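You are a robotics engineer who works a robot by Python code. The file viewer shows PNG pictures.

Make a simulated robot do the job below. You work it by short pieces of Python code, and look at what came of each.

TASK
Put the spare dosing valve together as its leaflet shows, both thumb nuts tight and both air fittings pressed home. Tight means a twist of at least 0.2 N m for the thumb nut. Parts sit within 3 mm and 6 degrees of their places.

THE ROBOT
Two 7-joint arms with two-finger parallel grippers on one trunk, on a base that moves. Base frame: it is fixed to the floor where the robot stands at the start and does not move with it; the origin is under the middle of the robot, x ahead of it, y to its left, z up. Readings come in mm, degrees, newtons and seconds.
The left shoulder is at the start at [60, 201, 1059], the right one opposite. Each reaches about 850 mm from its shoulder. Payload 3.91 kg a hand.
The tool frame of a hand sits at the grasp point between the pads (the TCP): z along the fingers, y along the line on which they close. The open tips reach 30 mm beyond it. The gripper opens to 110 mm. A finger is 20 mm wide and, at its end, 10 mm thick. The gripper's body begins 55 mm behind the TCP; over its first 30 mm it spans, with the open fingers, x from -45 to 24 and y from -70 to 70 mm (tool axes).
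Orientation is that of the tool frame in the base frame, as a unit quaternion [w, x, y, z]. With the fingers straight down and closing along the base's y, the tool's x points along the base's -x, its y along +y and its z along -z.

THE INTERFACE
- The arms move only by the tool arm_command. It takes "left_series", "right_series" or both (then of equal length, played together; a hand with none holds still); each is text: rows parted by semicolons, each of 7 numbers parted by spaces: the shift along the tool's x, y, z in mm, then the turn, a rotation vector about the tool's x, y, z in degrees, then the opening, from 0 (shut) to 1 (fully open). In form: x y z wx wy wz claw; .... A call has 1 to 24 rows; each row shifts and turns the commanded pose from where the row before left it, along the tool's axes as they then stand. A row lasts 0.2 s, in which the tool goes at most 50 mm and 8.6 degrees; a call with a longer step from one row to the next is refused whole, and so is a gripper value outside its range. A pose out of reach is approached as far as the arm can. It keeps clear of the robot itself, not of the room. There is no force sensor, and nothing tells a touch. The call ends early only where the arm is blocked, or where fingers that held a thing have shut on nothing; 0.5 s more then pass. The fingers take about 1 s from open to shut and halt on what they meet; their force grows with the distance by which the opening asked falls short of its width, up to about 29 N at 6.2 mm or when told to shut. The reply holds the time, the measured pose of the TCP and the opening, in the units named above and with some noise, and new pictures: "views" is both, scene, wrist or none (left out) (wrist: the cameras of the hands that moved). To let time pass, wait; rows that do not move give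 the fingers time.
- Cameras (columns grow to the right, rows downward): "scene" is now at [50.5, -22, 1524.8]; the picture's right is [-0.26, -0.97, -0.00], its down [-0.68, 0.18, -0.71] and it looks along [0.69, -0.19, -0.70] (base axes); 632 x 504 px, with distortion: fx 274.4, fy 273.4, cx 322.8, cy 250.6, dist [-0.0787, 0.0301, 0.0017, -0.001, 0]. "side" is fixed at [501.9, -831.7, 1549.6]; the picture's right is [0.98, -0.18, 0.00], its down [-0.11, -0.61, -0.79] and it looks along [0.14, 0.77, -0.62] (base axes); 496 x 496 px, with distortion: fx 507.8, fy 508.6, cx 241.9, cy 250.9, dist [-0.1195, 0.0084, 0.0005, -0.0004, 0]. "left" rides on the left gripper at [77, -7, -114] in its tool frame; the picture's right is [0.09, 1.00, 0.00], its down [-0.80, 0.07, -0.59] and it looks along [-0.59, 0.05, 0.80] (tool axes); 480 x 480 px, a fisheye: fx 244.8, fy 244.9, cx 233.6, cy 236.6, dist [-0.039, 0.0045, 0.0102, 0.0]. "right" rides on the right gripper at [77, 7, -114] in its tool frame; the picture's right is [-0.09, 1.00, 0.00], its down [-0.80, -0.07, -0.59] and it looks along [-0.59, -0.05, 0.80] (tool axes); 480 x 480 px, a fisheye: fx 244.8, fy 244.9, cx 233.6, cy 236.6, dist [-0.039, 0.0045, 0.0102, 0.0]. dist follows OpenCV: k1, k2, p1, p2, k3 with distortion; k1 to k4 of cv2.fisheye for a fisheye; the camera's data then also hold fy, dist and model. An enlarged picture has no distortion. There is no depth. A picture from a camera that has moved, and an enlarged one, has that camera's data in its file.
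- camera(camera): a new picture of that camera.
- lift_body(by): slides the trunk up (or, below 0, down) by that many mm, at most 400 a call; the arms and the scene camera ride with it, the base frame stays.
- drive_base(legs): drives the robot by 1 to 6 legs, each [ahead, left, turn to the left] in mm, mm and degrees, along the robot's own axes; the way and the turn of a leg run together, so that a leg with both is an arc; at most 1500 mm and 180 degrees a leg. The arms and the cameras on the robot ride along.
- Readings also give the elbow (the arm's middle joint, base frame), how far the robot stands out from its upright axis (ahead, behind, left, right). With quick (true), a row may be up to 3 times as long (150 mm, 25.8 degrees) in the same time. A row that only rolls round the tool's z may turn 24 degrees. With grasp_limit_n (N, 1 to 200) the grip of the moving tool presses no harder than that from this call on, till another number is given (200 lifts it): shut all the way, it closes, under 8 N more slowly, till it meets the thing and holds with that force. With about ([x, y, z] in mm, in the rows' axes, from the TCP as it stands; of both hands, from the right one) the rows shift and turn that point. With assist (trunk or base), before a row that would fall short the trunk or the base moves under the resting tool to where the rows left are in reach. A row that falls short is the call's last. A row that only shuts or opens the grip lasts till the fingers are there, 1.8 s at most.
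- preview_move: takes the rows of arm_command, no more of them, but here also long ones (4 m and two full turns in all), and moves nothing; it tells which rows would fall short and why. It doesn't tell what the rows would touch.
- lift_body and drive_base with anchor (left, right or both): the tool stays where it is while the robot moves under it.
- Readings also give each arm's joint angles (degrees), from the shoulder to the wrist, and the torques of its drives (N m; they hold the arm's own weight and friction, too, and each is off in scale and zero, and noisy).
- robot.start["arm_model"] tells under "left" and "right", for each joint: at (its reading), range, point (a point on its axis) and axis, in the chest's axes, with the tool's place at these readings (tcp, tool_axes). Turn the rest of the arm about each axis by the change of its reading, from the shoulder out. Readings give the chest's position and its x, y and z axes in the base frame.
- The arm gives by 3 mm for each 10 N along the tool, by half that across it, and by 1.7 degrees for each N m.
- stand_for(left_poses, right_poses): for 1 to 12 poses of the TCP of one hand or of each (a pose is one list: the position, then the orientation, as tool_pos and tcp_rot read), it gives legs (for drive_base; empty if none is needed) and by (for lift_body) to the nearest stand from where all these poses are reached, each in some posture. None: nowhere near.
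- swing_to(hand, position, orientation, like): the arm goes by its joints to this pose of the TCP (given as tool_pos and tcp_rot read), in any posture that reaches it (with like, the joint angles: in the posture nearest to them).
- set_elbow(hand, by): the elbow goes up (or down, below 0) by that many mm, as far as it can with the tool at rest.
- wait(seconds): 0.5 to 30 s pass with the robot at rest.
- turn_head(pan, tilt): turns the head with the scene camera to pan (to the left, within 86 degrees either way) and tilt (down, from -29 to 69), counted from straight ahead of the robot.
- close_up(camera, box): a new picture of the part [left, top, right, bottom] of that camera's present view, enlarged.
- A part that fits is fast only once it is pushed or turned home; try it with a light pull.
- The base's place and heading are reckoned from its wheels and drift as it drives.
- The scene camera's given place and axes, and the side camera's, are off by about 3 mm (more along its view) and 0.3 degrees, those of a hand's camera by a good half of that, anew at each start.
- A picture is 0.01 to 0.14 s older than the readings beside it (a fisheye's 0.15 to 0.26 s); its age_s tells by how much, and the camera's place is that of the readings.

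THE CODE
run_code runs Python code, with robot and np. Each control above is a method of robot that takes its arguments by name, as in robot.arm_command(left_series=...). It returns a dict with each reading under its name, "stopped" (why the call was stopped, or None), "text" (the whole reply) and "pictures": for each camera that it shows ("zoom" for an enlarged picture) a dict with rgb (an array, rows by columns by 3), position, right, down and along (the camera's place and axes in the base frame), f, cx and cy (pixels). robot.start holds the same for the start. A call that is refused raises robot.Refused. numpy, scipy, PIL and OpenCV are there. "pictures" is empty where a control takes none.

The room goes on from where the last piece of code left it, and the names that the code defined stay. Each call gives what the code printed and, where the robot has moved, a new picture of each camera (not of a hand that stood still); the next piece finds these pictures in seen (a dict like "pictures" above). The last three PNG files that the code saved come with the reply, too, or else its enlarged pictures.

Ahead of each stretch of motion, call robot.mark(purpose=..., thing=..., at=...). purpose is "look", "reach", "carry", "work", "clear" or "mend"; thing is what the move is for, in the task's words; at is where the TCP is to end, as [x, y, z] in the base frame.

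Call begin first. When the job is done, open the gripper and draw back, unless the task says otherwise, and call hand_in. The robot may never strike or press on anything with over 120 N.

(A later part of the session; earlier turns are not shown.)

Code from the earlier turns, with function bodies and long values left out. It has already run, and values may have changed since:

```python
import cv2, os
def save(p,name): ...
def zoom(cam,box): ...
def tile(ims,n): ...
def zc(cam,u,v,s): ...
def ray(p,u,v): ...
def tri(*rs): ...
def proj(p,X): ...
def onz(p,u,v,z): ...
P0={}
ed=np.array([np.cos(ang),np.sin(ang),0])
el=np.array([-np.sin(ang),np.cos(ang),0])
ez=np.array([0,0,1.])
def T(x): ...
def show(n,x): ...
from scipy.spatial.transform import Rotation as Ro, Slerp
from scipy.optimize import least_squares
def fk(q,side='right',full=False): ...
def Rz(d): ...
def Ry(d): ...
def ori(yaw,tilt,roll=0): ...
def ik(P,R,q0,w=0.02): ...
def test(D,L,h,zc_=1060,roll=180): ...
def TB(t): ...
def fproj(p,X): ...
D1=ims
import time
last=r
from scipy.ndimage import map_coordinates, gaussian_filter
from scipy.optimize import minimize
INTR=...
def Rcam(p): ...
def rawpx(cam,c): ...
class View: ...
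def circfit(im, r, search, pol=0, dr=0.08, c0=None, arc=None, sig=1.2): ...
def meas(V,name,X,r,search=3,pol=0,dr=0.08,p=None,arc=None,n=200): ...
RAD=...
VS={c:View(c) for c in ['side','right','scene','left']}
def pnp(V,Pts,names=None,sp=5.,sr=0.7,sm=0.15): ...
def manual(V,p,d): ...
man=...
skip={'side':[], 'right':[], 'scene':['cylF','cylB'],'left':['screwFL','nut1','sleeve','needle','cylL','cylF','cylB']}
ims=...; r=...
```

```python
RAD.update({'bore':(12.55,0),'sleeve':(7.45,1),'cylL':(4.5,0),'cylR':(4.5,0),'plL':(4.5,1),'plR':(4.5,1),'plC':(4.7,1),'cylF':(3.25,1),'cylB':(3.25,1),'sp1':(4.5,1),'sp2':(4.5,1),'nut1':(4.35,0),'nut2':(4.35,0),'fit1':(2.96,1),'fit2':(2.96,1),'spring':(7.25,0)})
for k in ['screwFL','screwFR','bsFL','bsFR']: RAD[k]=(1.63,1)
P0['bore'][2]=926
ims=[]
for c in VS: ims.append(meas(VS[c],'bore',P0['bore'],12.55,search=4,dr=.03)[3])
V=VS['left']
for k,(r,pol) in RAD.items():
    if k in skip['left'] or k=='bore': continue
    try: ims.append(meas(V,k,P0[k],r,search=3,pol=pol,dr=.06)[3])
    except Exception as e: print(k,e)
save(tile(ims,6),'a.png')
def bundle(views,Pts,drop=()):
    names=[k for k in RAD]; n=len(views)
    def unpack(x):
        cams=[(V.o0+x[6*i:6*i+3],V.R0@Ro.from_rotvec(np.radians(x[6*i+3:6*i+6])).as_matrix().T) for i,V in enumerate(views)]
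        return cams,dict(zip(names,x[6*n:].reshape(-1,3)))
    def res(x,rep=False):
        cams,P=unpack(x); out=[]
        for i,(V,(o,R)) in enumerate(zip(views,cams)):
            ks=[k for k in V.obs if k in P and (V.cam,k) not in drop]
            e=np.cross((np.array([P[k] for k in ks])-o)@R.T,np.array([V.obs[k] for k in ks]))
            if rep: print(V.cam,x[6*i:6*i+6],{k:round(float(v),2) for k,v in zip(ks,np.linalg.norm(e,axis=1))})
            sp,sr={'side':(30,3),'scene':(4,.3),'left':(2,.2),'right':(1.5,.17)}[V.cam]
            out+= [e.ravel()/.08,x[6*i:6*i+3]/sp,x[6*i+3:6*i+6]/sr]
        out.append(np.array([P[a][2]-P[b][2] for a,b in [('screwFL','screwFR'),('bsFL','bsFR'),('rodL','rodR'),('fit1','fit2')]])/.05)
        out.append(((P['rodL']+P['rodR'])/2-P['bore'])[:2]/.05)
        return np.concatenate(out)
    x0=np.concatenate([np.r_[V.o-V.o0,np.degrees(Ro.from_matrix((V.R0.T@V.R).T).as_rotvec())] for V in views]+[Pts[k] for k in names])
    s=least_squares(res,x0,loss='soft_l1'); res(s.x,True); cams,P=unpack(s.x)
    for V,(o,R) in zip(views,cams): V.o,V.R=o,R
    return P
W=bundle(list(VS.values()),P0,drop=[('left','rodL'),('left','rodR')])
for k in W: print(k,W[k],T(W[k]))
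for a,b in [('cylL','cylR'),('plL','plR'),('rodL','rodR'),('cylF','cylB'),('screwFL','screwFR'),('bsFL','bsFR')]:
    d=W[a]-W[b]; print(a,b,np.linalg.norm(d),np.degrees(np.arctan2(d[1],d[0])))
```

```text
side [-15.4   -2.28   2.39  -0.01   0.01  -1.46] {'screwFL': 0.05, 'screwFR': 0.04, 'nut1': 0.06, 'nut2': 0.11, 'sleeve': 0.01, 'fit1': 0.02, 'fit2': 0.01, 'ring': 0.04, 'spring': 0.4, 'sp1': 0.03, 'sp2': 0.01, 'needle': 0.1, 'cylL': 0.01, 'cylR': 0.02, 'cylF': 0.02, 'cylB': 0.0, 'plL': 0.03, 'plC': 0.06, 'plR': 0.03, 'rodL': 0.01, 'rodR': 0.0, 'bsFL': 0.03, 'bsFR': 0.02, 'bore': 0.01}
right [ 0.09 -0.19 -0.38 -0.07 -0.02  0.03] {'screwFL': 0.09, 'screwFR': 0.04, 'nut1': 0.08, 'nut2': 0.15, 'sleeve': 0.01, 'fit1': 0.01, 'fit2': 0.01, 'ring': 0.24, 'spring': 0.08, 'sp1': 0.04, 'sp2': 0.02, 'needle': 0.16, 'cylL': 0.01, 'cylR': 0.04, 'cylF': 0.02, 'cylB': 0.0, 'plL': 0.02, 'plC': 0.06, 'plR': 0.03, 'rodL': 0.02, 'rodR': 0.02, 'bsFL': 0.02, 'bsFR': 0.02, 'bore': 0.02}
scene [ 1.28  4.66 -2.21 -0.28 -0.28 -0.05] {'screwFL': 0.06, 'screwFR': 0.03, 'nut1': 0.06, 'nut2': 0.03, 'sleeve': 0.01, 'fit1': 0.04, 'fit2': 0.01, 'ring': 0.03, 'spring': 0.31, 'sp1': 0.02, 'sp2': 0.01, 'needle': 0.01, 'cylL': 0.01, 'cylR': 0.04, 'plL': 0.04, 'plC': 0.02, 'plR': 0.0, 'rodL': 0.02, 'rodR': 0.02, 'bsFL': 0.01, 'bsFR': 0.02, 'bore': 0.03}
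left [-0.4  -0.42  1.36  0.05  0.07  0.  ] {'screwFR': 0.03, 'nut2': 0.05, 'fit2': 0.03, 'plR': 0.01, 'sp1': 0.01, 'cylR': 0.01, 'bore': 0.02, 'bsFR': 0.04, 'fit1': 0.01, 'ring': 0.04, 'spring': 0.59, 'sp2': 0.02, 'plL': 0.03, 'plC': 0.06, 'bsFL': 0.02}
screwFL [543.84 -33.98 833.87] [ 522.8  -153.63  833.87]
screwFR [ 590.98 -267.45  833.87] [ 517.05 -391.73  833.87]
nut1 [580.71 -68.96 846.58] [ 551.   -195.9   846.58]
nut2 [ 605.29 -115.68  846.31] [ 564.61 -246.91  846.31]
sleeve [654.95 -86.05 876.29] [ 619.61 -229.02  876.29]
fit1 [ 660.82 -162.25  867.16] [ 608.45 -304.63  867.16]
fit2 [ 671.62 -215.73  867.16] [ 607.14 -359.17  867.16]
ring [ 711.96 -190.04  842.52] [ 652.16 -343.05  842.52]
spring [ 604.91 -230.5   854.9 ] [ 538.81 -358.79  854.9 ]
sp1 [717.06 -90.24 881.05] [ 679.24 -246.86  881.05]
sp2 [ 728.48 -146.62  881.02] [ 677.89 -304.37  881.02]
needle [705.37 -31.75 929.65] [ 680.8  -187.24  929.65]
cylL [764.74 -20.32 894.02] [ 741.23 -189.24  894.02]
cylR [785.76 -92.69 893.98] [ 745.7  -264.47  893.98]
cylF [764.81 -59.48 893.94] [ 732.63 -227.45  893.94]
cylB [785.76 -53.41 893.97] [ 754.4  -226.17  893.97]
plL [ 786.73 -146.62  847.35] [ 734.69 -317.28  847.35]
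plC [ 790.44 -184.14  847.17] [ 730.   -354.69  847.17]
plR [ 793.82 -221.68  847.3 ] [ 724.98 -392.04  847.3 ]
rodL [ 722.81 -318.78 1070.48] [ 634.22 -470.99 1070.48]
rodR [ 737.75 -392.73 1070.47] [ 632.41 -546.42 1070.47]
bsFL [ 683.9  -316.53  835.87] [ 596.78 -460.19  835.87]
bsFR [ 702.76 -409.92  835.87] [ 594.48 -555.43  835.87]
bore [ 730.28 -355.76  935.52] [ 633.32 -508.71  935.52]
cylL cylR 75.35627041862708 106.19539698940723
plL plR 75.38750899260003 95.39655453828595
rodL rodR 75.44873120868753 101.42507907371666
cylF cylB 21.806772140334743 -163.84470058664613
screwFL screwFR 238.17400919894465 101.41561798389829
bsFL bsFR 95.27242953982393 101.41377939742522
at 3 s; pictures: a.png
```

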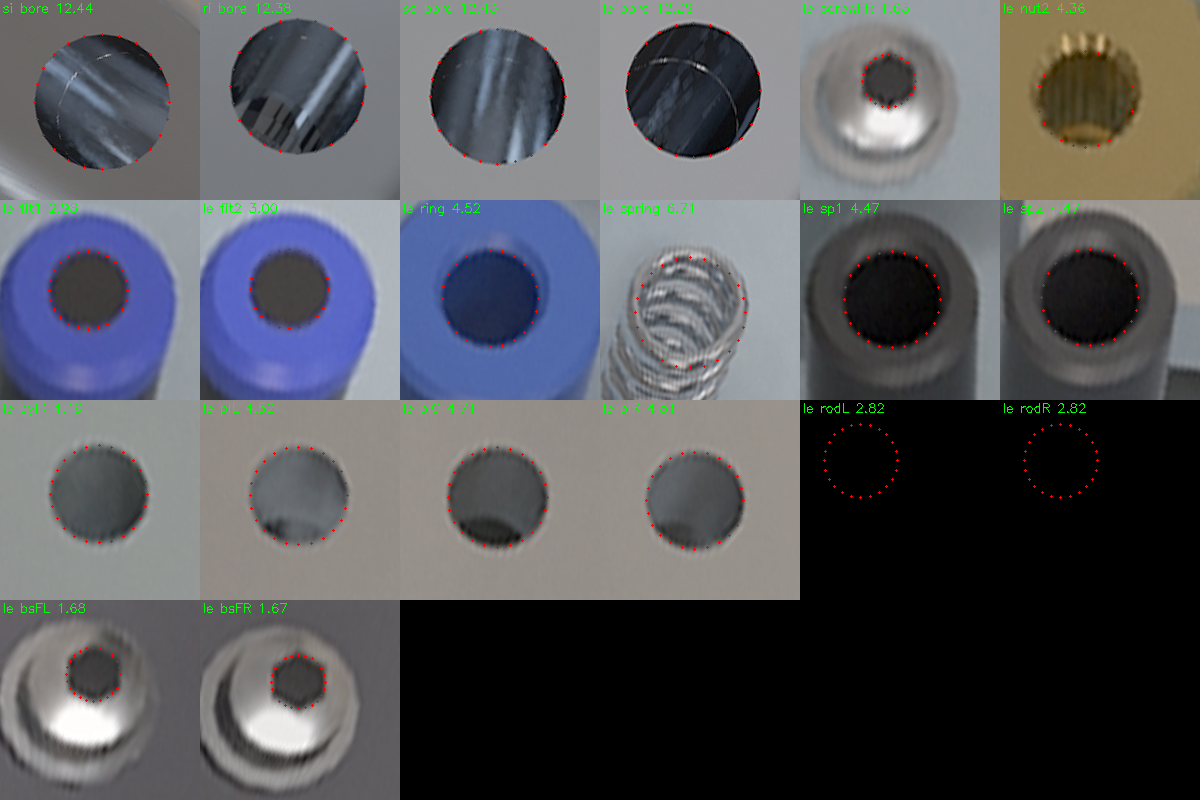

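```python
import inspect
def bundle(views,Pts,drop=()):
    names=[k for k in RAD]; n=len(views)
    def unpack(x):
        cams=[(V.o0+x[6*i:6*i+3],V.R0@Ro.from_rotvec(np.radians(x[6*i+3:6*i+6])).as_matrix().T) for i,V in enumerate(views)]
        return cams,dict(zip(names,x[6*n:].reshape(-1,3)))
    def res(x,rep=False):
        cams,P=unpack(x); out=[]
        for i,(V,(o,R)) in enumerate(zip(views,cams)):
            ks=[k for k in V.obs if k in P and (V.cam,k) not in drop]
            e=np.cross((np.array([P[k] for k in ks])-o)@R.T,np.array([V.obs[k] for k in ks]))
            if rep: print(V.cam,x[6*i:6*i+6],np.median(np.linalg.norm(e,axis=1)))
            sp,sr={'side':(np.array([30,30,4]),np.array([.3,.3,3])),'scene':(4,.3),'left':(2,.2),'right':(1.5,.17)}[V.cam]
            out+= [e.ravel()/.08,x[6*i:6*i+3]/sp/3,x[6*i+3:6*i+6]/sr/3]
        out.append(np.array([P[a][2]-P[b][2] for a,b in [('screwFL','screwFR'),('bsFL','bsFR'),('rodL','rodR'),('fit1','fit2')]])/.05)
        out.append(((P['rodL']+P['rodR'])/2-P['bore'])[:2]/.05)
        out.append([(np.linalg.norm(P['screwFL']-P['screwFR'])-240)/.03])
        return np.concatenate(out)
    x0=np.concatenate([np.r_[V.o-V.o0,np.degrees(Ro.from_matrix((V.R0.T@V.R).T).as_rotvec())] for V in views]+[Pts[k] for k in names])
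    s=least_squares(res,x0,loss='soft_l1'); res(s.x,True); cams,P=unpack(s.x)
    for V,(o,R) in zip(views,cams): V.o,V.R=o,R
    return P
W=bundle(list(VS.values()),W,drop=[('left','rodL'),('left','rodR'),('left','spring'),('right','ring')])
A0=11.42; ang=np.radians(A0); ed=np.array([np.cos(ang),np.sin(ang),0]); el=np.array([-np.sin(ang),np.cos(ang),0])
for k in W: print(k,W[k],T(W[k]))
def circ3(c,r,n=36):
    a=np.linspace(0,2*np.pi,n,endpoint=False); return np.asarray(c)+r*np.stack([np.cos(a),np.sin(a),0*a],1)
def dots(V,p,pts,im=None,col=(255,0,0)):
    im=p['rgb'].copy() if im is None else im
    for u,v in V.px(p,np.asarray(pts).reshape(-1,3)):
        if abs(u)<5000 and abs(v)<5000: cv2.circle(im,(int(round(u*16)),int(round(v*16))),14,col,-1,cv2.LINE_AA,4)
    return im
def at(k,z): 
    x=np.array(W[k] if isinstance(k,str) else k,float); x[2]=z; return x
def zfrom(V,p,u,v,c,r):
    # height of the near silhouette point of a circle of radius r about the axis through c
    o,d=V.ray(p,u,v); t=(np.linalg.norm((c-o)[:2])-r)/np.linalg.norm(d[:2]); return (o+t*d)[2]
SV=VS['side']
print('mat by ring',zfrom(SV,D1[5],1247-992,826-496,W['ring'],11),'fit cup',zfrom(SV,D1[1],735-496,388,W['fit2'],7.5),'needle cup',zfrom(SV,D1[0],243,479,W['needle'],11.4))
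print('collar top',zfrom(SV,D1[0],248,303,W['needle'],10.5),'collar bot',zfrom(SV,D1[0],248,317,W['needle'],10.5),'cup top',zfrom(SV,D1[0],246,364,W['needle'],11))
print('ring top',zfrom(SV,D1[5],1250-992,650-496,W['ring'],-10.3),'nut top',zfrom(SV,D1[2],1238-992,159,W['nut2'],-13),'nut wheel bot',zfrom(SV,D1[2],1240-992,343,W['nut2'],13.5))
print('fit brass bot',zfrom(SV,D1[1],737-496,324,W['fit2'],7),'brass top',zfrom(SV,D1[1],738-496,297,W['fit2'],7),'blue bot',zfrom(SV,D1[1],742-496,211,W['fit2'],6.8))
print('spring top',zfrom(SV,D1[4],748-496,636-496,W['spring'],-7.2),'bot',zfrom(SV,D1[4],749-496,849-496,W['spring'],7.2))
V=VS['scene']; pw=V.shot(TB([500,-100,900]),150); pr=VS['right'].shot(TB([600,-100,880]),90); ps=SV.shot(TB([560,-100,880]),90)
save(tile([pw,pr,ps],3),'a.png')
```

```text
side [-15.03  -6.66   3.75  -0.01   0.01  -1.47] 0.023087361851862782
right [ 0.97 -0.41 -0.97 -0.07 -0.01  0.02] 0.022795225276981034
scene [-0.27  3.92 -1.09 -0.28 -0.28 -0.05] 0.021770951436406595
left [-1.6  -0.18  1.07  0.07  0.08  0.02] 0.017140289995003187
screwFL [544.8  -32.3  829.75] [ 527.62 -139.53  829.75]
screwFR [ 592.25 -267.56  829.75] [ 527.55 -379.53  829.75]
nut1 [581.94 -67.54 842.53] [ 557.05 -181.42  842.53]
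nut2 [ 606.69 -114.63  842.26] [ 571.99 -232.49  842.26]
sleeve [656.75 -84.77 872.47] [ 626.96 -213.12  872.47]
fit1 [ 662.64 -161.57  863.29] [ 617.54 -289.57  863.29]
fit2 [ 673.52 -215.45  863.28] [ 617.53 -344.55  863.28]
ring [ 714.21 -189.52  838.41] [ 662.55 -327.18  838.41]
spring [ 606.6  -230.1   850.66] [ 549.03 -345.65  850.66]
sp1 [719.33 -88.98 877.26] [ 687.47 -229.65  877.26]
sp2 [ 730.83 -145.81  877.24] [ 687.49 -287.63  877.24]
needle [707.57 -30.05 926.22] [ 687.61 -169.55  926.22]
cylL [767.4  -18.54 890.32] [ 748.53 -170.11  890.32]
cylR [788.57 -91.45 890.28] [ 754.85 -245.78  890.28]
cylF [767.46 -58.01 890.25] [ 740.78 -208.81  890.25]
cylB [788.57 -51.89 890.28] [ 762.68 -207.    890.28]
plL [ 789.54 -145.8   843.28] [ 745.04 -299.24  843.28]
plC [ 793.27 -183.61  843.11] [ 741.21 -337.04  843.11]
plR [ 796.67 -221.43  843.24] [ 737.05 -374.79  843.24]
rodL [ 725.08 -319.29 1068.16] [ 647.5  -456.53 1068.16]
rodR [ 740.12 -393.8  1068.15] [ 647.5  -532.55 1068.15]
bsFL [ 685.89 -317.02  831.75] [ 609.54 -446.54  831.75]
bsFR [ 704.87 -411.11  831.74] [ 609.52 -542.54  831.74]
bore [ 732.6  -356.55  932.17] [ 647.5  -494.55  932.17]
mat by ring 827.8283650695867 fit cup 827.6118130212267 needle cup 828.1154158045188
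collar top 871.1351800920241 collar bot 867.7335524808497 cup top 856.6165723314247
ring top 839.1152637235396 nut top 842.7718815730259 nut wheel bot 833.1854879019271
fit brass bot 839.2740742184538 brass top 844.376311172288 blue bot 860.1979485573005
spring top 850.7023236651554 bot 826.9160192868424
at 3 s; pictures: a.png
```

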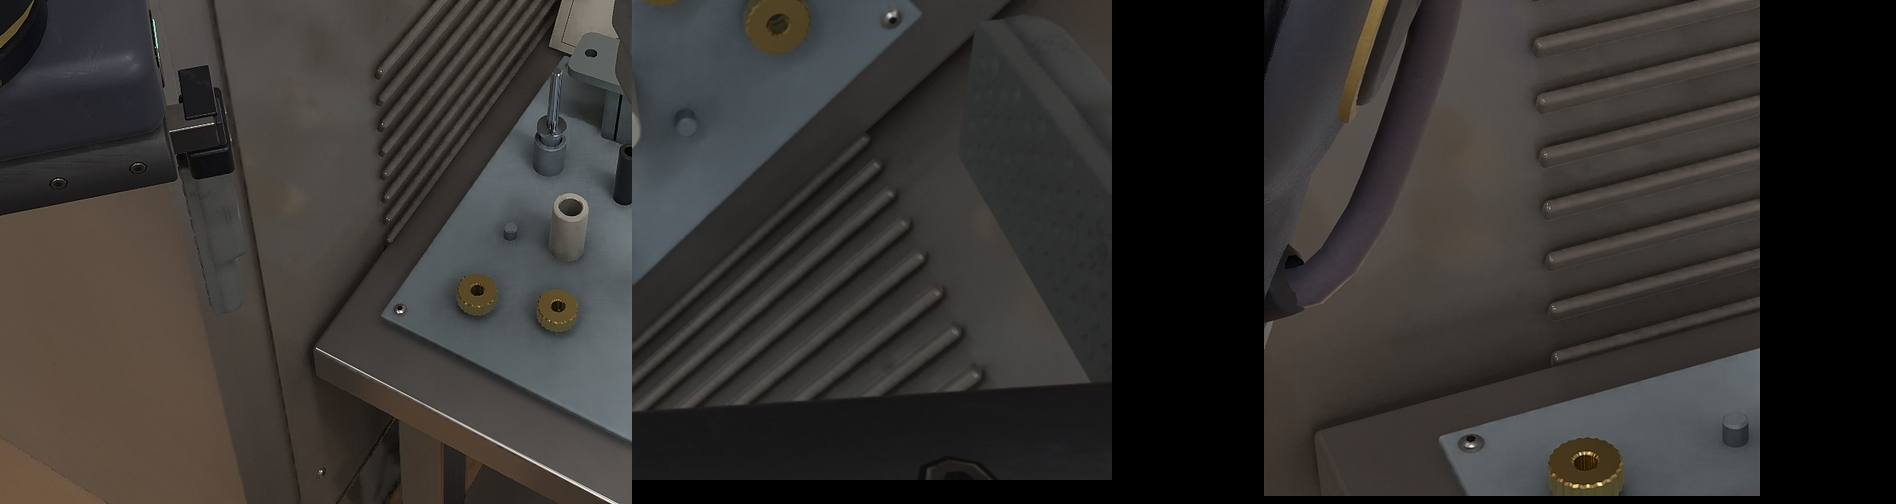

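```python
MAT=827.27
for a,b in [((378,75),(975-632,372)),((389,241),(866-632,137)),((385,175),(905-632,225)),((383,151),(922-632,257))]:
    x,e=tri(VS['scene'].ray(pw,*a),VS['right'].ray(pr,*b)); print(T(x),e)
for b in [(1555,358),(1553,310)]:
    x,e=tri(VS['scene'].ray(pw,389,241),SV.ray(ps,b[0]-1264,b[1])); print(T(x),e)
def Rq(q): return Ro.from_quat([q[1],q[2],q[3],q[0]]).as_matrix()
Pt=np.array(last['right_tool_pos']); Rt=Rq(last['right_tcp_rot']); print(last['right_tool_pos'],last['right_tcp_rot'])
V=VS['right']; np.set_printoptions(precision=4)
print('cam in tool (given)',(V.o0-Pt)@Rt, V.R0@Rt)
p=robot.start['pictures']['right']; Rs=Rq(robot.start['right_tcp_rot']); print((p['position']-robot.start['right_tool_pos'])@Rs,Rcam(p)@Rs)
np.set_printoptions(precision=2)
def boxpts(x0,x1,y0,y1,z0,z1,step=3):
    out=[]
    for a in (x0,x1):
        for b in (y0,y1): out+= [(a,b,z) for z in np.linspace(z0,z1,int(abs(z1-z0)/step)+2)]
        for c in (z0,z1): out+= [(a,y,c) for y in np.linspace(y0,y1,int(abs(y1-y0)/step)+2)]
    for b in (y0,y1):
        for c in (z0,z1): out+= [(x,b,c) for x in np.linspace(x0,x1,int(abs(x1-x0)/step)+2)]
    return np.array(out,float)
g=np.vstack([boxpts(-10,10,55,65,-30,30),boxpts(-10,10,-55,-65,-30,30),boxpts(-24,24,-65,65,-55,-110,5)])@Rt.T+Pt
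ims=[]
for c,X,h in [('side',Pt+[0,0,50],100),('scene',Pt+[0,0,50],100),('scene',Pt+Rt@[0,60,0],40),('right',Pt+Rt@[0,55,5],32),('right',Pt+Rt@[0,-55,5],32),('side',Pt+Rt@[0,-60,0],40)]:
    p=VS[c].shot(X,h); ims.append(dots(VS[c],p,g,im=(255*(p['rgb']/255.)**.7).astype(np.uint8)))
save(tile(ims,3),'a.png')
```

```text
[ 574.26 -100.47  988.79] [0.4, 0.4]
[ 572.4  -103.81  826.42] [0.03, 0.03]
[ 574.04 -101.88  895.9 ] [0.62, 0.62]
[ 573.37 -101.83  920.32] [0.4, 0.4]
[ 573.29 -103.2   824.67] [0.15, 0.15]
[ 566.78 -109.39  848.02] [6.79, 6.79]
[584.1, -220.2, 1186.7] [0.001, -0.468, 0.884, 0.0]
cam in tool (given) [  75.2458    6.6478 -114.2394] [[-0.0884  0.9961  0.001 ]
 [-0.8028 -0.0707 -0.592 ]
 [-0.5897 -0.0532  0.8059]]
[  75.6    6.4 -114. ] [[-0.0916  0.9958 -0.0019]
 [-0.8003 -0.0748 -0.5949]
 [-0.5925 -0.053   0.8038]]
at 3 s; pictures: a.png
```

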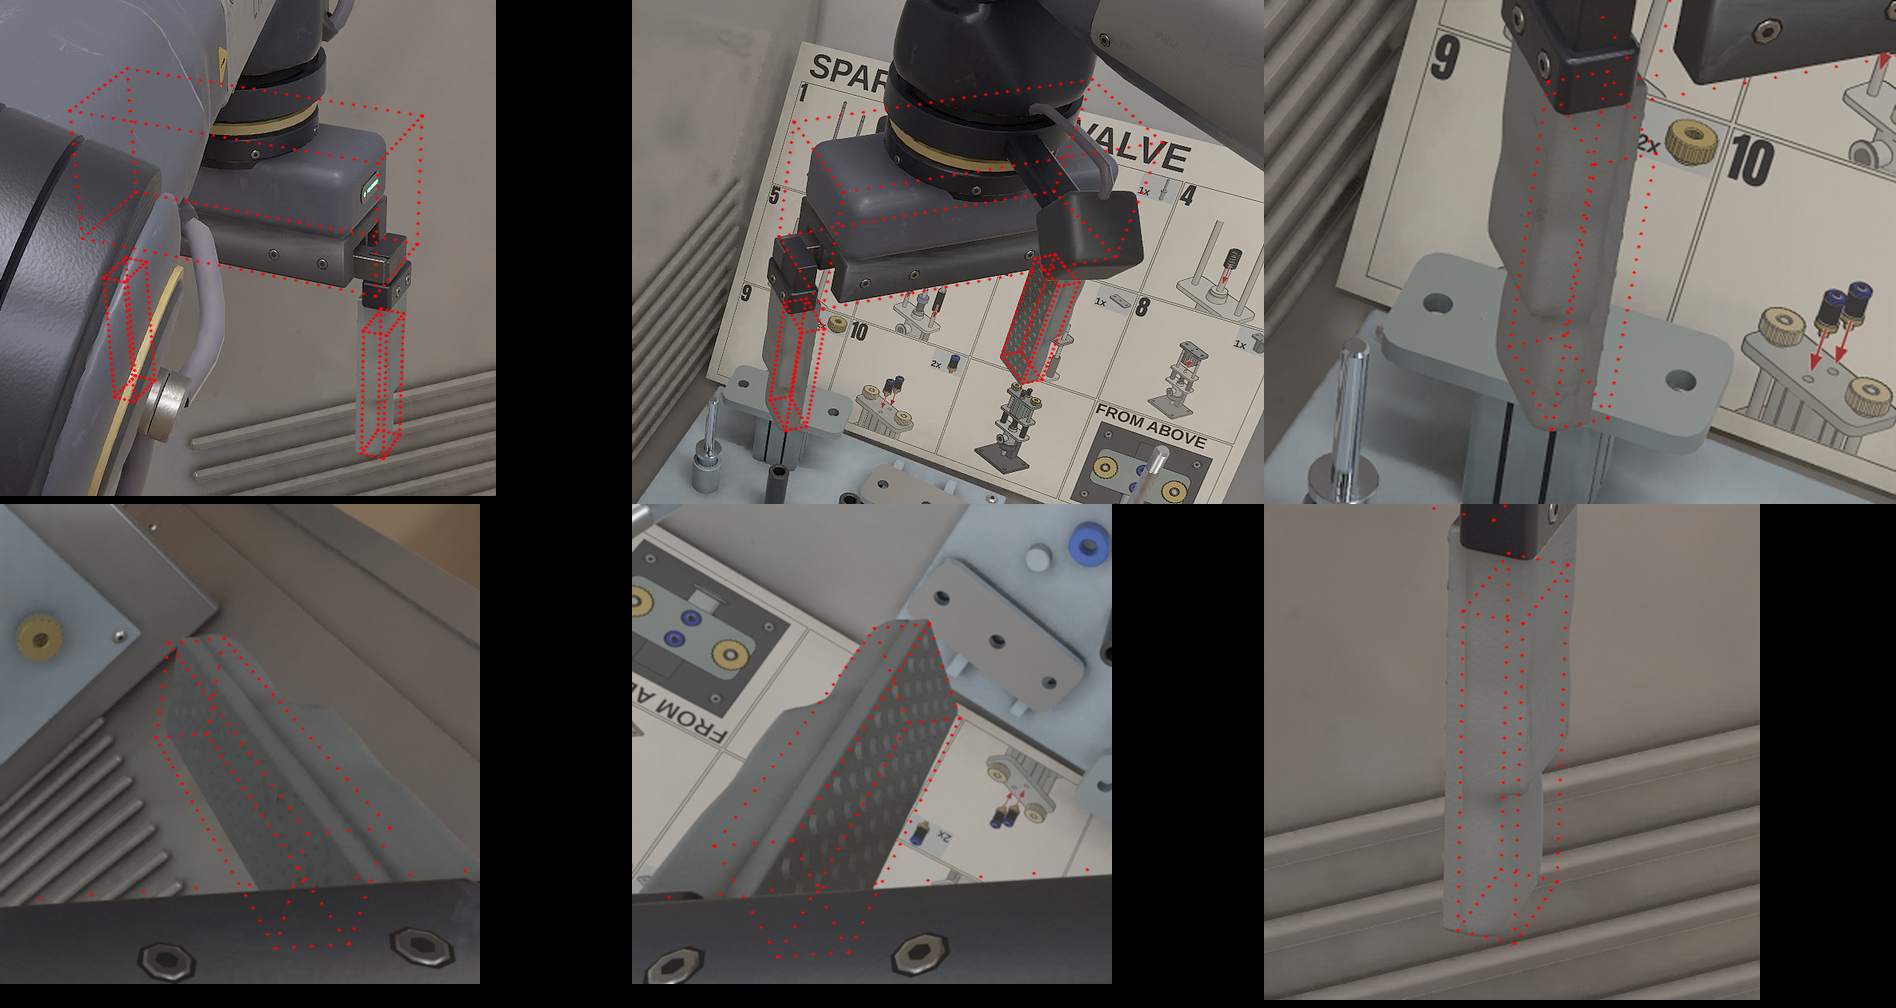

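```python
HE_t=np.array([75.4,6.5,-114.1]); HE_R=Ro.from_matrix([Rcam(robot.start['pictures']['right'])@Rs,VS['right'].R0@Rt]).mean().as_matrix()  # cam axes in tool axes
WOFF=np.zeros(3)   # world minus readings
G=np.array([0,0,20.]); TILT=33
claw=1.0; LOG=[]
def setlast(r):
    global last,cur
    last=r; cur=(np.array(r['right_tool_pos'])+WOFF,Rq(r['right_tcp_rot']))
def brief(r=None):
    r=r or last
    print('t',r['t'],'stopped',r['stopped'],'pos',r['right_tool_pos'],'w',r['right_grip_width'],'q',r['right_joint angles'],'tau',r['right_joint torques'],'chest z',r['chest position'][2],'elbow',T(np.array(r['right_elbow'])).round())
def tilted(psi,tilt=None): return ori(A0+psi,TILT if tilt is None else tilt,180)
def vert(psi): return ori(A0+psi,0,0)
def tcp(g,R,Gl=None): return np.asarray(g,float)-R@(G if Gl is None else Gl)
def rows_from(poses,claws,start=None):
    P,R=start or cur; out=[]
    for (P2,R2),c in zip(poses,claws):
        d=R.T@(P2-P); w=np.degrees(Ro.from_matrix(R.T@R2).as_rotvec())
        out.append('%.3f %.3f %.3f %.3f %.3f %.3f %.4f'%(*d,*w,c)); P,R=P2,R2
    return out
def path(pts,R1=None,rad=40,vmax=42,rot=(0,1),n=None,start=None,wmax=8.3):
    P,R=start or cur; R1=R if R1 is None else R1
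    pts=[P]+[np.asarray(p,float) for p in pts]; dense=[pts[0]]
    for a,b,c in zip(pts,pts[1:],pts[2:]):
        r1=min(rad,np.linalg.norm(b-a)*.5); r2=min(rad,np.linalg.norm(c-b)*.5)
        p0=b+(a-b)/np.linalg.norm(a-b)*r1; p2=b+(c-b)/np.linalg.norm(c-b)*r2
        dense+=[(1-t)**2*p0+2*t*(1-t)*b+t*t*p2 for t in np.linspace(0,1,15)]
    dense=np.array(dense+[pts[-1]]); s=np.r_[0,np.cumsum(np.linalg.norm(np.diff(dense,axis=0),axis=1)+1e-9)]; L=s[-1]
    rv=Ro.from_matrix(R.T@R1).as_rotvec(); A=np.degrees(np.linalg.norm(rv))
    u=np.linspace(0,1,400); fr=np.clip((u-rot[0])/(rot[1]-rot[0]),0,1)
    cost=np.maximum(L*np.diff(u)/vmax,A*np.diff(fr)/wmax)+1e-9; c0=np.r_[0,np.cumsum(cost)]
    m=(c0[1:]+c0[:-1])/2; ease=np.clip(np.sqrt(np.minimum(m,c0[-1]-m)/1.2),.25,1); tt=np.r_[0,np.cumsum(cost/ease)]
    n=n or max(1,int(np.ceil(tt[-1]))); uu=np.interp(np.linspace(0,tt[-1],n+1)[1:],tt,u)
    return [(np.array([np.interp(x*L,s,dense[:,k]) for k in range(3)]),R@Ro.from_rotvec(rv*np.interp(x,u,fr)).as_matrix()) for x in uu]
def run(poses,claws=None,preview=False,**kw):
    global claw
    if claws is None: claws=claw
    if np.isscalar(claws): claws=[claws]*len(poses)
    rows=rows_from(poses,claws)
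    if preview: print(len(rows),robot.preview_move(right_series='; '.join(rows[:24]))['text']); return
    for i in range(0,len(rows),24):
        r=robot.arm_command(right_series='; '.join(rows[i:i+24]),**kw); setlast(r); claw=claws[min(i+23,len(rows)-1)]
        if r['stopped']: print(r['text']); break
    brief(); print('  off target',T(cur[0]-poses[-1][0]))
    return r
def mark(p,t,x): robot.mark(purpose=p,thing=t,at=[round(float(v),1) for v in x])
mark('reach','sleeve',np.array(last['right_tool_pos'])-[0,0,150])
setlast(robot.lift_body(by=-150)); brief()
Rg=tilted(10); Pg=tcp(at('sleeve',873.8),Rg)
ps_=path([Pg+[0,0,75],Pg+[0,0,32]],Rg,rot=(0,.85))
run(ps_,40/110,preview=True)
```

```text
t 5.4 stopped None pos [585.0, -219.8, 1036.2] w 110.1 q [5.6, 1.1, 18.9, 90.7, -19.9, 92.9, 13.2] tau [-2.53, -4.12, 2.17, -4.14, -0.1, -0.1, 0.06] chest z 908.9 elbow [ 361. -599. 1225.]
21 every row is in reach
at 5 s; pictures: scene, right, left, side
```

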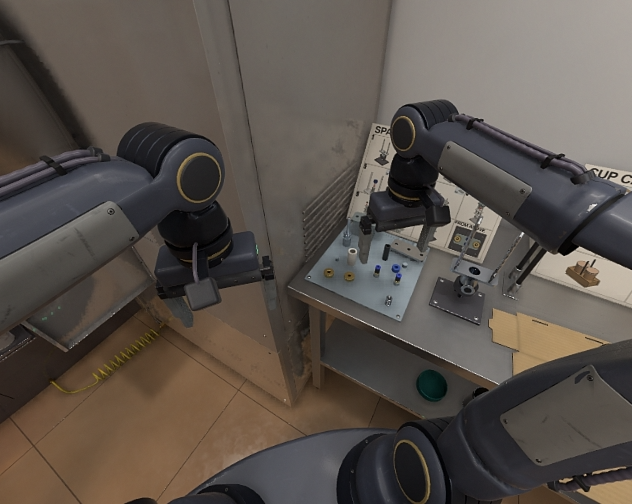

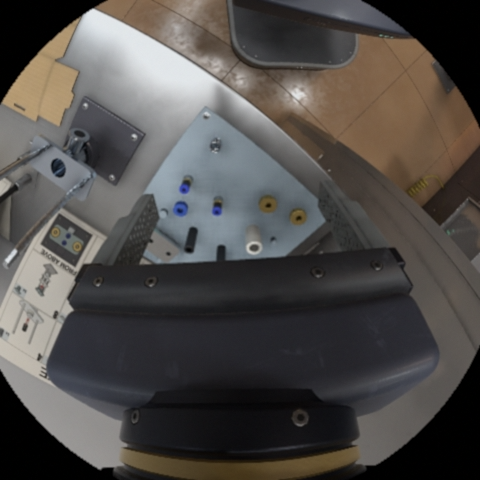

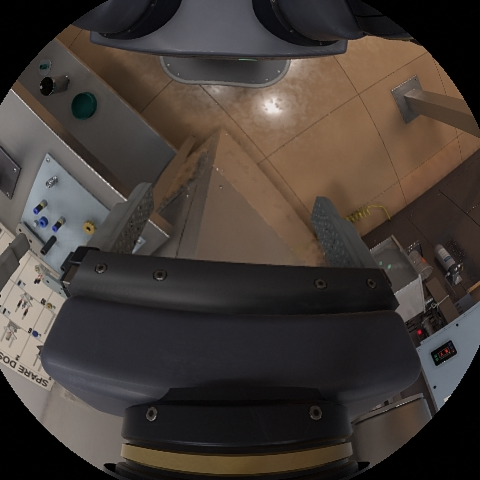

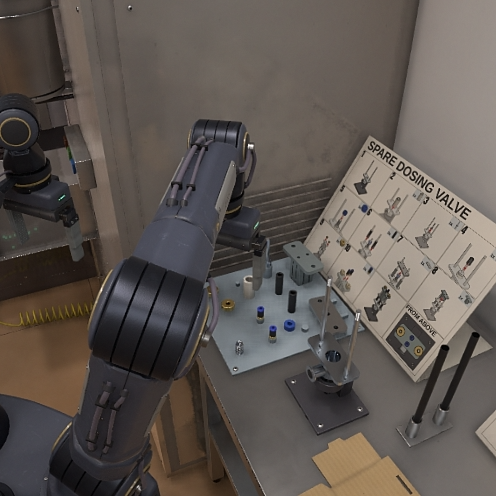

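```python
def gboxes(w):
    h=w/2; B=[]
    for s in (1,-1):
        for (x,y0,y1,z0,z1) in [(10,0,10,7,30),(10,0,17,-34,7),(10.5,-1,15,-72,-34)]:
            a,b=sorted((s*(h+y0),s*(h+y1))); B.append((-x,x,a,b,z0,z1))
    B+=[(-24,24,-58,58,-110,-55),(-46,-24,-25,25,-118,-75),(-45,45,-45,45,-165,-108),(-50,50,-55,55,-250,-165),(45,80,-10,14,-140,-115),(62,107,-12,26,-148,-104)]
    return np.array(B,float)
def bdist(B,Q):
    lo=B[:,0::2]; hi=B[:,1::2]; d=np.maximum(lo[None]-Q[:,None],Q[:,None]-hi[None])
    return np.linalg.norm(np.maximum(d,0),axis=2)+np.minimum(d.max(2),0)
def cylpts(c,r,z0,z1): return np.vstack([circ3(at(c,z),r,20) for z in np.linspace(z0,z1,int((z1-z0)/4)+2)]+[at(c,z1)[None]])
def slab(c,u,hl,hw,z0,z1):
    u=np.array([u[0],u[1],0]); u/=np.linalg.norm(u); v=np.cross(ez,u)
    b=boxpts(-hl,hl,-hw,hw,z0,z1); g=np.array([(x,y,z1) for x in np.arange(-hl,hl,3) for y in np.arange(-hw,hw,3)]); b=np.vstack([b,g])
    return at(c,0)+b[:,:1]*u+b[:,1:2]*v+b[:,2:]*ez
OB={'sleeve':cylpts('sleeve',12,MAT,873.3),'needle':np.vstack([cylpts('needle',4,MAT,926.2),cylpts('needle',10.5,868,871)]),'ncup':cylpts('needle',11.5,MAT,857),'spring':cylpts('spring',7.6,MAT,851),'ring':cylpts('ring',11,MAT,839.3),
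'sp1':cylpts('sp1',8,MAT,878),'sp2':cylpts('sp2',8,MAT,878),'nut1':cylpts('nut1',14,MAT,843.3),'nut2':cylpts('nut2',14,MAT,843.3),'fit1':cylpts('fit1',7.5,MAT,863.3),'fit2':cylpts('fit2',7.5,MAT,863.3),
'peg1':cylpts(TB([617.5,-174.5,0]),5,MAT,837.3),'peg2':cylpts(TB([687.5,-344.5,0]),7,MAT,837.3),
'plate':slab('plC',W['plL']-W['plR'],53,20,837,843.3),'cyl':np.vstack([slab((W['cylL']+W['cylR'])/2,W['cylL']-W['cylR'],53,20,882,890.3),slab((W['cylL']+W['cylR'])/2,W['cylL']-W['cylR'],20,20,MAT,882)]),
'rodL':cylpts('rodL',4,932,1068.2),'rodR':cylpts('rodR',4,932,1068.2),'flange':slab('bore',el,53,20,925,932.2),'port':cylpts(W['bore']-36*ed,6,890,925),
'straws':np.vstack([cylpts(TB([741,-615,0]),7,825,1036),cylpts(TB([797,-614,0]),7,825,1036)]),
'wall':np.array([TB([d,-104 if (d>570 and z<995) else -100,z]) for d in np.arange(395,900,8) for z in np.arange(830,1300,8)]),
'leaflet':np.array([TB([808+152*t,l,823+261*t]) for t in np.linspace(0,1,40) for l in np.arange(-540,-100,8)])}
def clear(poses,w,skip=()):
    out={}; ws=[w]*len(poses) if np.isscalar(w) else w
    for (P,R),w in zip(poses,ws):
        B=gboxes(w)
        for k,pts in OB.items():
            if k in skip: continue
            out[k]=min(out.get(k,1e9),bdist(B,(pts-P)@R).min())
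        cs=np.array([(b[i],b[2+j],b[4+l]) for b in B for i in (0,1) for j in (0,1) for l in (0,1)])@R.T+P
        out['mat']=min(out.get('mat',1e9),cs[:,2].min()-MAT)
    print('  clearance',{k:round(float(v),1) for k,v in sorted(out.items(),key=lambda kv:kv[1])[:6]})
REF=[k for k in RAD if k not in ('spring','nut1','nut2','ring')]
def locate(names=None,search=None,img=None,log=True,quiet=False):
    global cur,HV
    P,R=cur; V=View('right',o=P+R@HE_t,R=HE_R@R.T); V.o0,V.R0=V.o.copy(),V.R.copy()
    B=gboxes(last['right_grip_width'])[:7]; ks=[]
    for k in (names or REF):
        c=V.c(W[k]); 
        if np.degrees(np.arctan2(np.hypot(c[0],c[1]),c[2]))>56: continue
        u,v=rawpx('right',c)
        if not(14<u<466 and 14<v<466): continue
        Q=(V.o+(W[k]-V.o)*np.linspace(.1,1,120)[:,None]-P)@R
        if bdist(B,Q).min()<1.0: continue
        ks.append(k)
    pics={k:V.shot(W[k],(RAD[k][0]+6)*1.2) for k in ks}
    for sr in (search or 3.5,0.8):
        V.obs={}; ims=[]
        for k in ks:
            Y,rr,sc,im=meas(V,k,W[k],RAD[k][0],search=sr,pol=RAD[k][1],dr=.025,p=pics[k],n=130); ims.append(im)
        x,e=pnp(V,W,sp=1.5,sr=.25,sm=.05)
    bad=[k for k in e if e[k]>0.3]
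    for k in bad: V.obs.pop(k)
    x,e=pnp(V,W,sp=1.5,sr=.25,sm=.05)
    if img: save(tile(ims,8),img)
    Rn=V.R.T@HE_R; Pn=V.o-Rn@HE_t
    if not quiet: print('  locate',len(e),'pts, worst',max(e.values()),'dropped',bad,'minus reading',T(Pn-last['right_tool_pos']),T(np.degrees(Ro.from_matrix(Rn@Rq(last['right_tcp_rot']).T).as_rotvec())))
    if log: LOG.append((np.array(last['right_tool_pos']),Rq(last['right_tcp_rot']),V.o.copy(),V.R.copy(),len(e)))
    cur=(Pn,Rn); HV=V
    return V
LOG=[(Pt,Rt,VS['right'].o.copy(),VS['right'].R.copy(),20)]
t0=time.time(); V=locate(img='a.png'); print(time.time()-t0)
ps_=path([Pg+[0,0,75],Pg+[0,0,32]],Rg,rot=(0,.85))
cl=np.interp(np.arange(len(ps_)),[0,8],[1,40/110]); clear(ps_,np.interp(np.arange(len(ps_)),[3,12],[110,40]))
```

```text
locate 9 pts, worst 0.03 dropped [] minus reading [-1.12 -0.39  0.75] [-0.25 -0.17 -0.  ]
9.616396427154541
  clearance {'sleeve': 20.4, 'sp1': 42.9, 'wall': 48.6, 'fit1': 49.5, 'needle': 49.5, 'peg1': 54.9}
at 5 s; pictures: a.png
```

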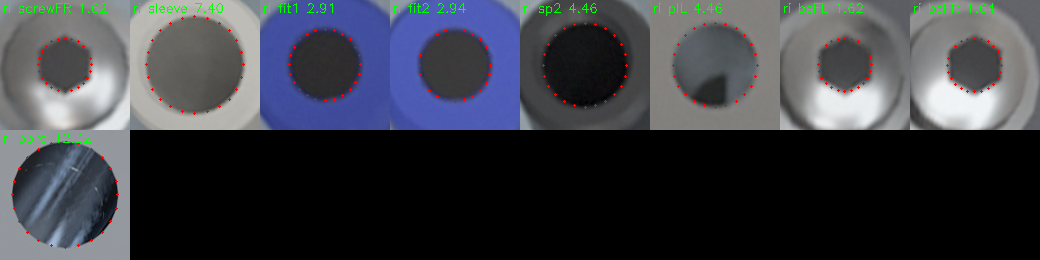

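```python
setlast(last)
ps_=path([Pg+[0,0,75],Pg+[0,0,28]],Rg,rot=(0,.85))
cl=list(np.interp(np.arange(len(ps_)),[0,8],[1,40/110]))
mark('reach','sleeve',Pg); run(ps_,cl)
V=locate(search=6,img='a.png')
p=V.shot(cur[0]+cur[1]@G,45); save(p,'b.png')
```

```text
t 10.7 stopped None pos [645.7, -89.1, 918.4] w 40.0 q [8.1, 20.6, 29.6, 102.8, -65.9, 61.6, -96.2] tau [-4.33, -7.83, 3.84, -3.71, -0.6, -0.12, 0.08] chest z 908.7 elbow [ 447. -523. 1202.]
  off target [-0.96 -0.17 -0.17]
  locate 14 pts, worst 0.1 dropped [] minus reading [-3.48  1.58 -1.1 ] [0.08 0.03 0.33]
at 11 s; pictures: scene, right, side, a.png, b.png
```

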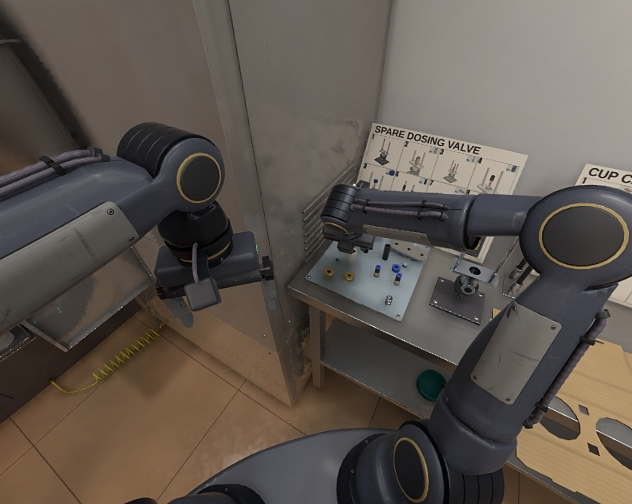

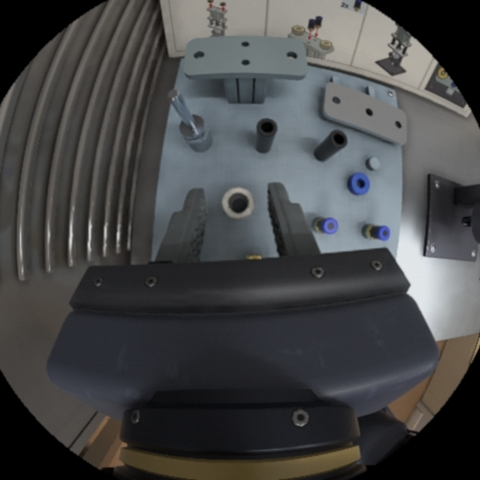

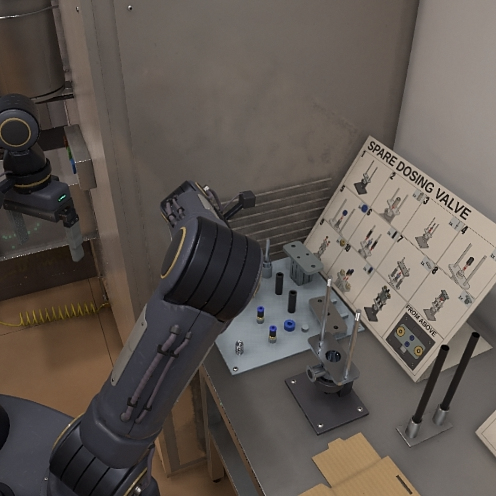

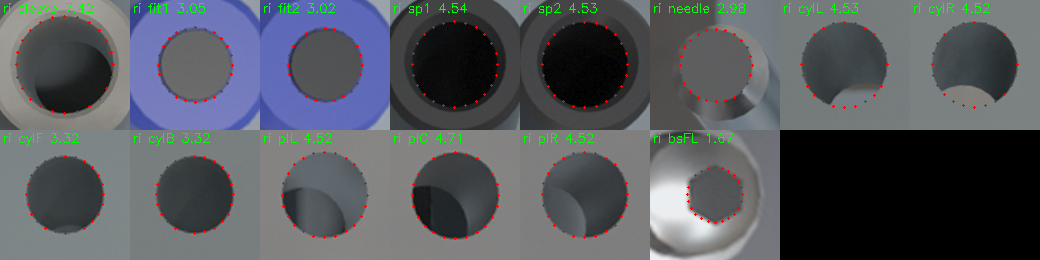

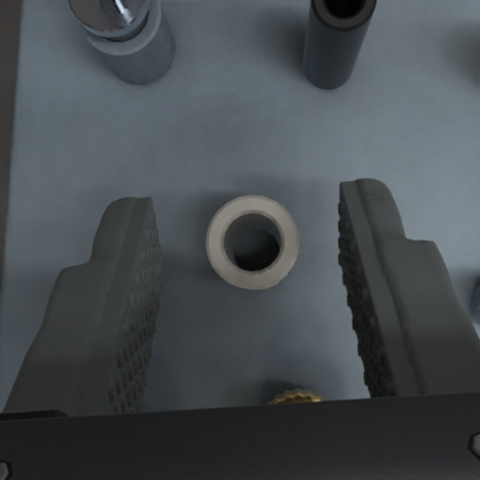

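```python
def bright(p,g=.6): return (255*((p['rgb'] if isinstance(p,dict) else p)/255.)**g).astype(np.uint8)
P,R=cur; FT=[]; ims=[]
for s in (1,-1):
    p=V.shot(P+R@[0,s*22,27],15); FT.append(p)
    ims.append(cv2.resize(dots(V,p,np.array([[10,s*20,30],[-10,s*20,30],[10,s*20,20],[-10,s*20,20],[10,s*30,30]])@R.T+P,im=bright(p)),None,fx=1.5,fy=1.5,interpolation=cv2.INTER_CUBIC))
save(tile(ims,2),'a.png')
```

```text
at 11 s; pictures: a.png
```

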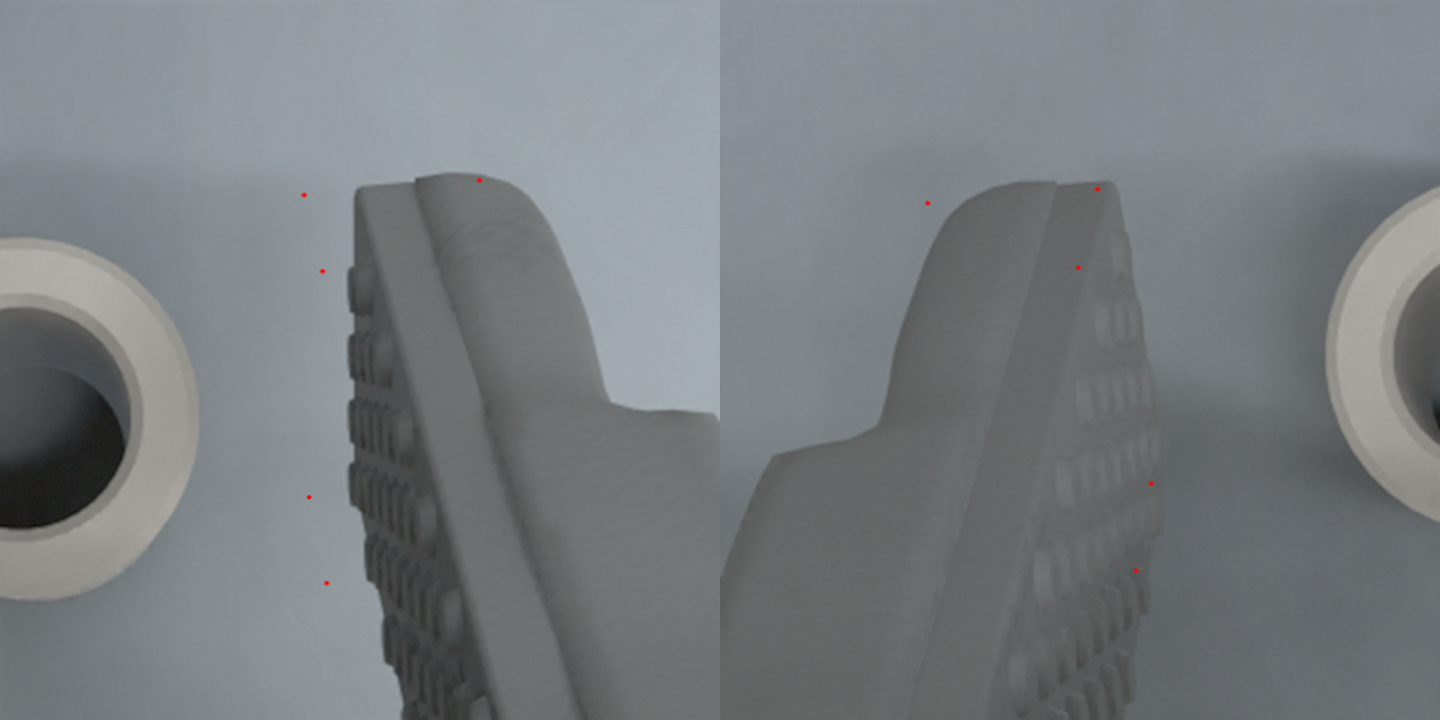

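```python
def cdir(p,u,v):
    c=np.array([(u-p['cx'])/p['f'],(v-p['cy'])/p['f'],1]); return c/np.linalg.norm(c)
FD=[cdir(FT[0],354/1.5,186/1.5),cdir(FT[1],(1116-720)/1.5,180/1.5)]
HE_t0,HE_R0=HE_t.copy(),HE_R.copy(); WC=TB([640,-350,950]); WROT=np.eye(3)
def rv(x): return Ro.from_rotvec(np.radians(x)).as_matrix()
def handeye():
    global HE_t,HE_R,WOFF,WROT
    def res(x,rep=False):
        t=HE_t0+x[:3]; Rh=HE_R0@rv(x[3:6]); out=[x[:3]/1.7,x[3:6]/.17,x[6:9]/3,x[9:12]/.15,[(x[12]-.8)/.3]]
        for s,d in zip((1,-1),FD): out.append(np.cross(Rh@(np.array([10,s*(20+x[12]),30])-t),d)/.2)
        for P,R,o,Rc,n in LOG:
            Rn=Rc.T@Rh; Pn=o-Rn@t; e=Pn-(rv(x[9:12])@(P-WC)+WC+x[6:9]); w=np.degrees(Ro.from_matrix(Rn@(rv(x[9:12])@R).T).as_rotvec())
            if rep: E.append(np.r_[e,w])
            out+=[e/.4,w/.12]
        return np.concatenate(out)
    E=[]; s=least_squares(res,np.zeros(13),loss='soft_l1'); x=s.x; res(x,True)
    HE_t=HE_t0+x[:3]; HE_R=HE_R0@rv(x[3:6]); WOFF=x[6:9]; WROT=rv(x[9:12]); print('  handeye',x,'rms',np.sqrt((np.array(E)**2).mean(0)))
def reading(r=None):
    r=r or last; return WROT@(np.array(r['right_tool_pos'])-WC)+WC+WOFF,WROT@Rq(r['right_tcp_rot'])
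def setlast(r):
    global last,cur
    last=r; cur=reading(r)
def fromcam(V):
    global cur
    Rn=V.R.T@HE_R; cur=(V.o-Rn@HE_t,Rn)
handeye(); fromcam(V); print(T(cur[0]-Pg),T(np.degrees(Ro.from_matrix(cur[1]@Rg.T).as_rotvec())))
```

```text
handeye [-0.82 -1.54  0.78 -0.21 -0.03  0.06 -2.61 -0.4   0.15 -0.08  0.07  0.04  0.75] rms [0.74 0.24 0.78 0.02 0.09 0.09]
[-3.9  -0.42 27.81] [-0.05  0.29 -0.21]
at 11 s; pictures: none, as the robot has not moved
```

```python
run(path([Pg],Rg,vmax=15))
V=locate(search=3); print(T(cur[0]-Pg),T(np.degrees(Ro.from_matrix(cur[1]@Rg.T).as_rotvec())))
print('sleeve top in tool',(at('sleeve',873.27)-cur[0])@cur[1])
p=V.shot(cur[0]+cur[1]@G,30); save(bright(p),'b.png')
```

```text
t 12.0 stopped None pos [649.5, -87.8, 890.5] w 40.0 q [8.5, 22.8, 27.9, 105.2, -69.9, 58.0, -92.6] tau [-4.52, -7.62, 3.46, -3.56, -0.68, -0.09, 0.07] chest z 908.7 elbow [ 454. -514. 1193.]
  off target [ 0.2   0.4  -0.04]
  locate 14 pts, worst 0.08 dropped [] minus reading [-3.36 -0.92  1.95] [-0.04  0.12  0.04]
[-0.34 -0.57  1.88] [ 0.14 -0.13  0.32]
sleeve top in tool [-1.01 -0.4  22.25]
at 12 s; pictures: scene, right, side, b.png
```

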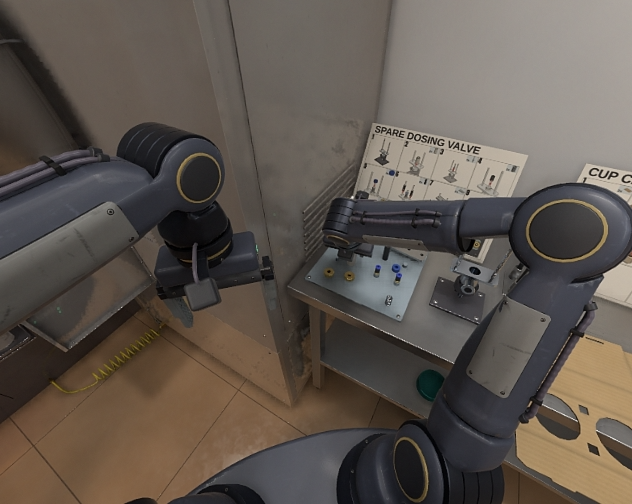

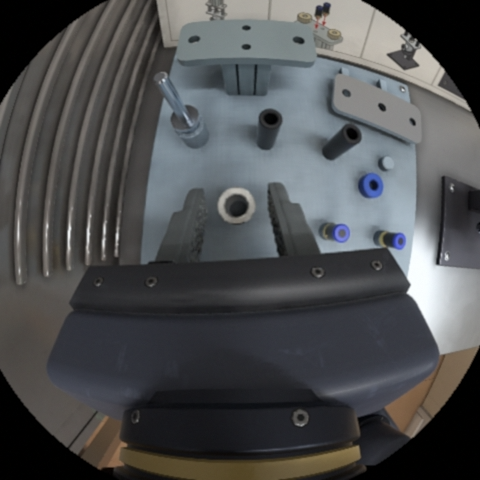

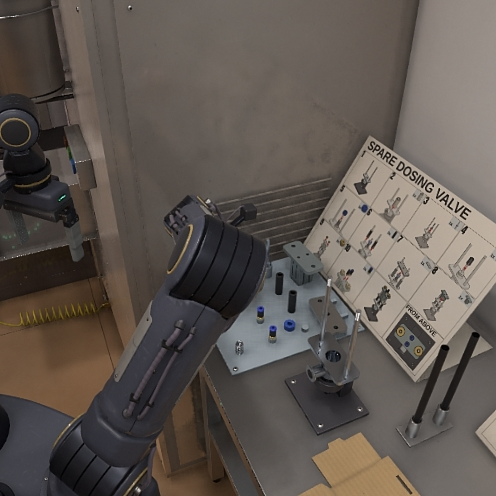

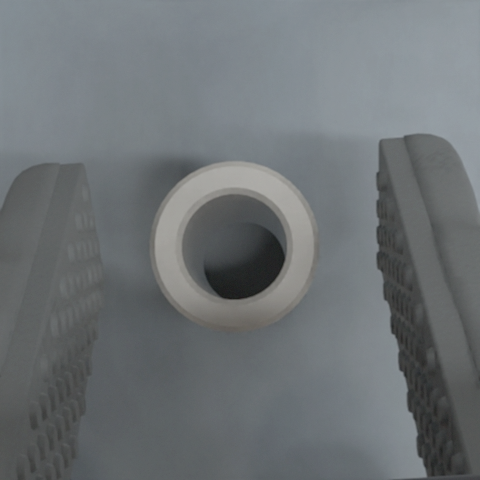

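```python
print(V.full['age_s'],V.pics['sleeve']['age_s'],V.full['position'])
V=locate(search=3,log=False); print(T(cur[0]-Pg),T(np.degrees(Ro.from_matrix(cur[1]@Rg.T).as_rotvec())))
print(V.full['age_s'],V.pics['sleeve']['age_s'],V.full['position'])
print(robot.camera(camera='right')['text'])
for P,R,o,Rc,n in LOG:
    Rn=Rc.T@HE_R; print(T(o-Rn@HE_t-P),T(np.degrees(Ro.from_matrix(Rn@R.T).as_rotvec())))
```

```text
0.215 0.215 [ 654.8  -94.4 1028.9]
  locate 14 pts, worst 0.09 dropped [] minus reading [-3.35 -0.91  1.93] [-0.05  0.12  0.03]
[-0.33 -0.56  1.86] [ 0.13 -0.13  0.31]
0.215 0.215 [ 654.8  -94.4 1028.9]
taken
[-1.14  0.17 -0.22] [-0.02  0.15  0.06]
[-2.99  0.44  1.54] [-0.08 -0.04 -0.06]
[-2.95 -0.25 -0.02] [-0.07  0.04  0.17]
[-3.36 -0.92  1.95] [-0.04  0.12  0.04]
at 12 s; pictures: 229_zoom.png, 230_zoom.png, 231_zoom.png
```

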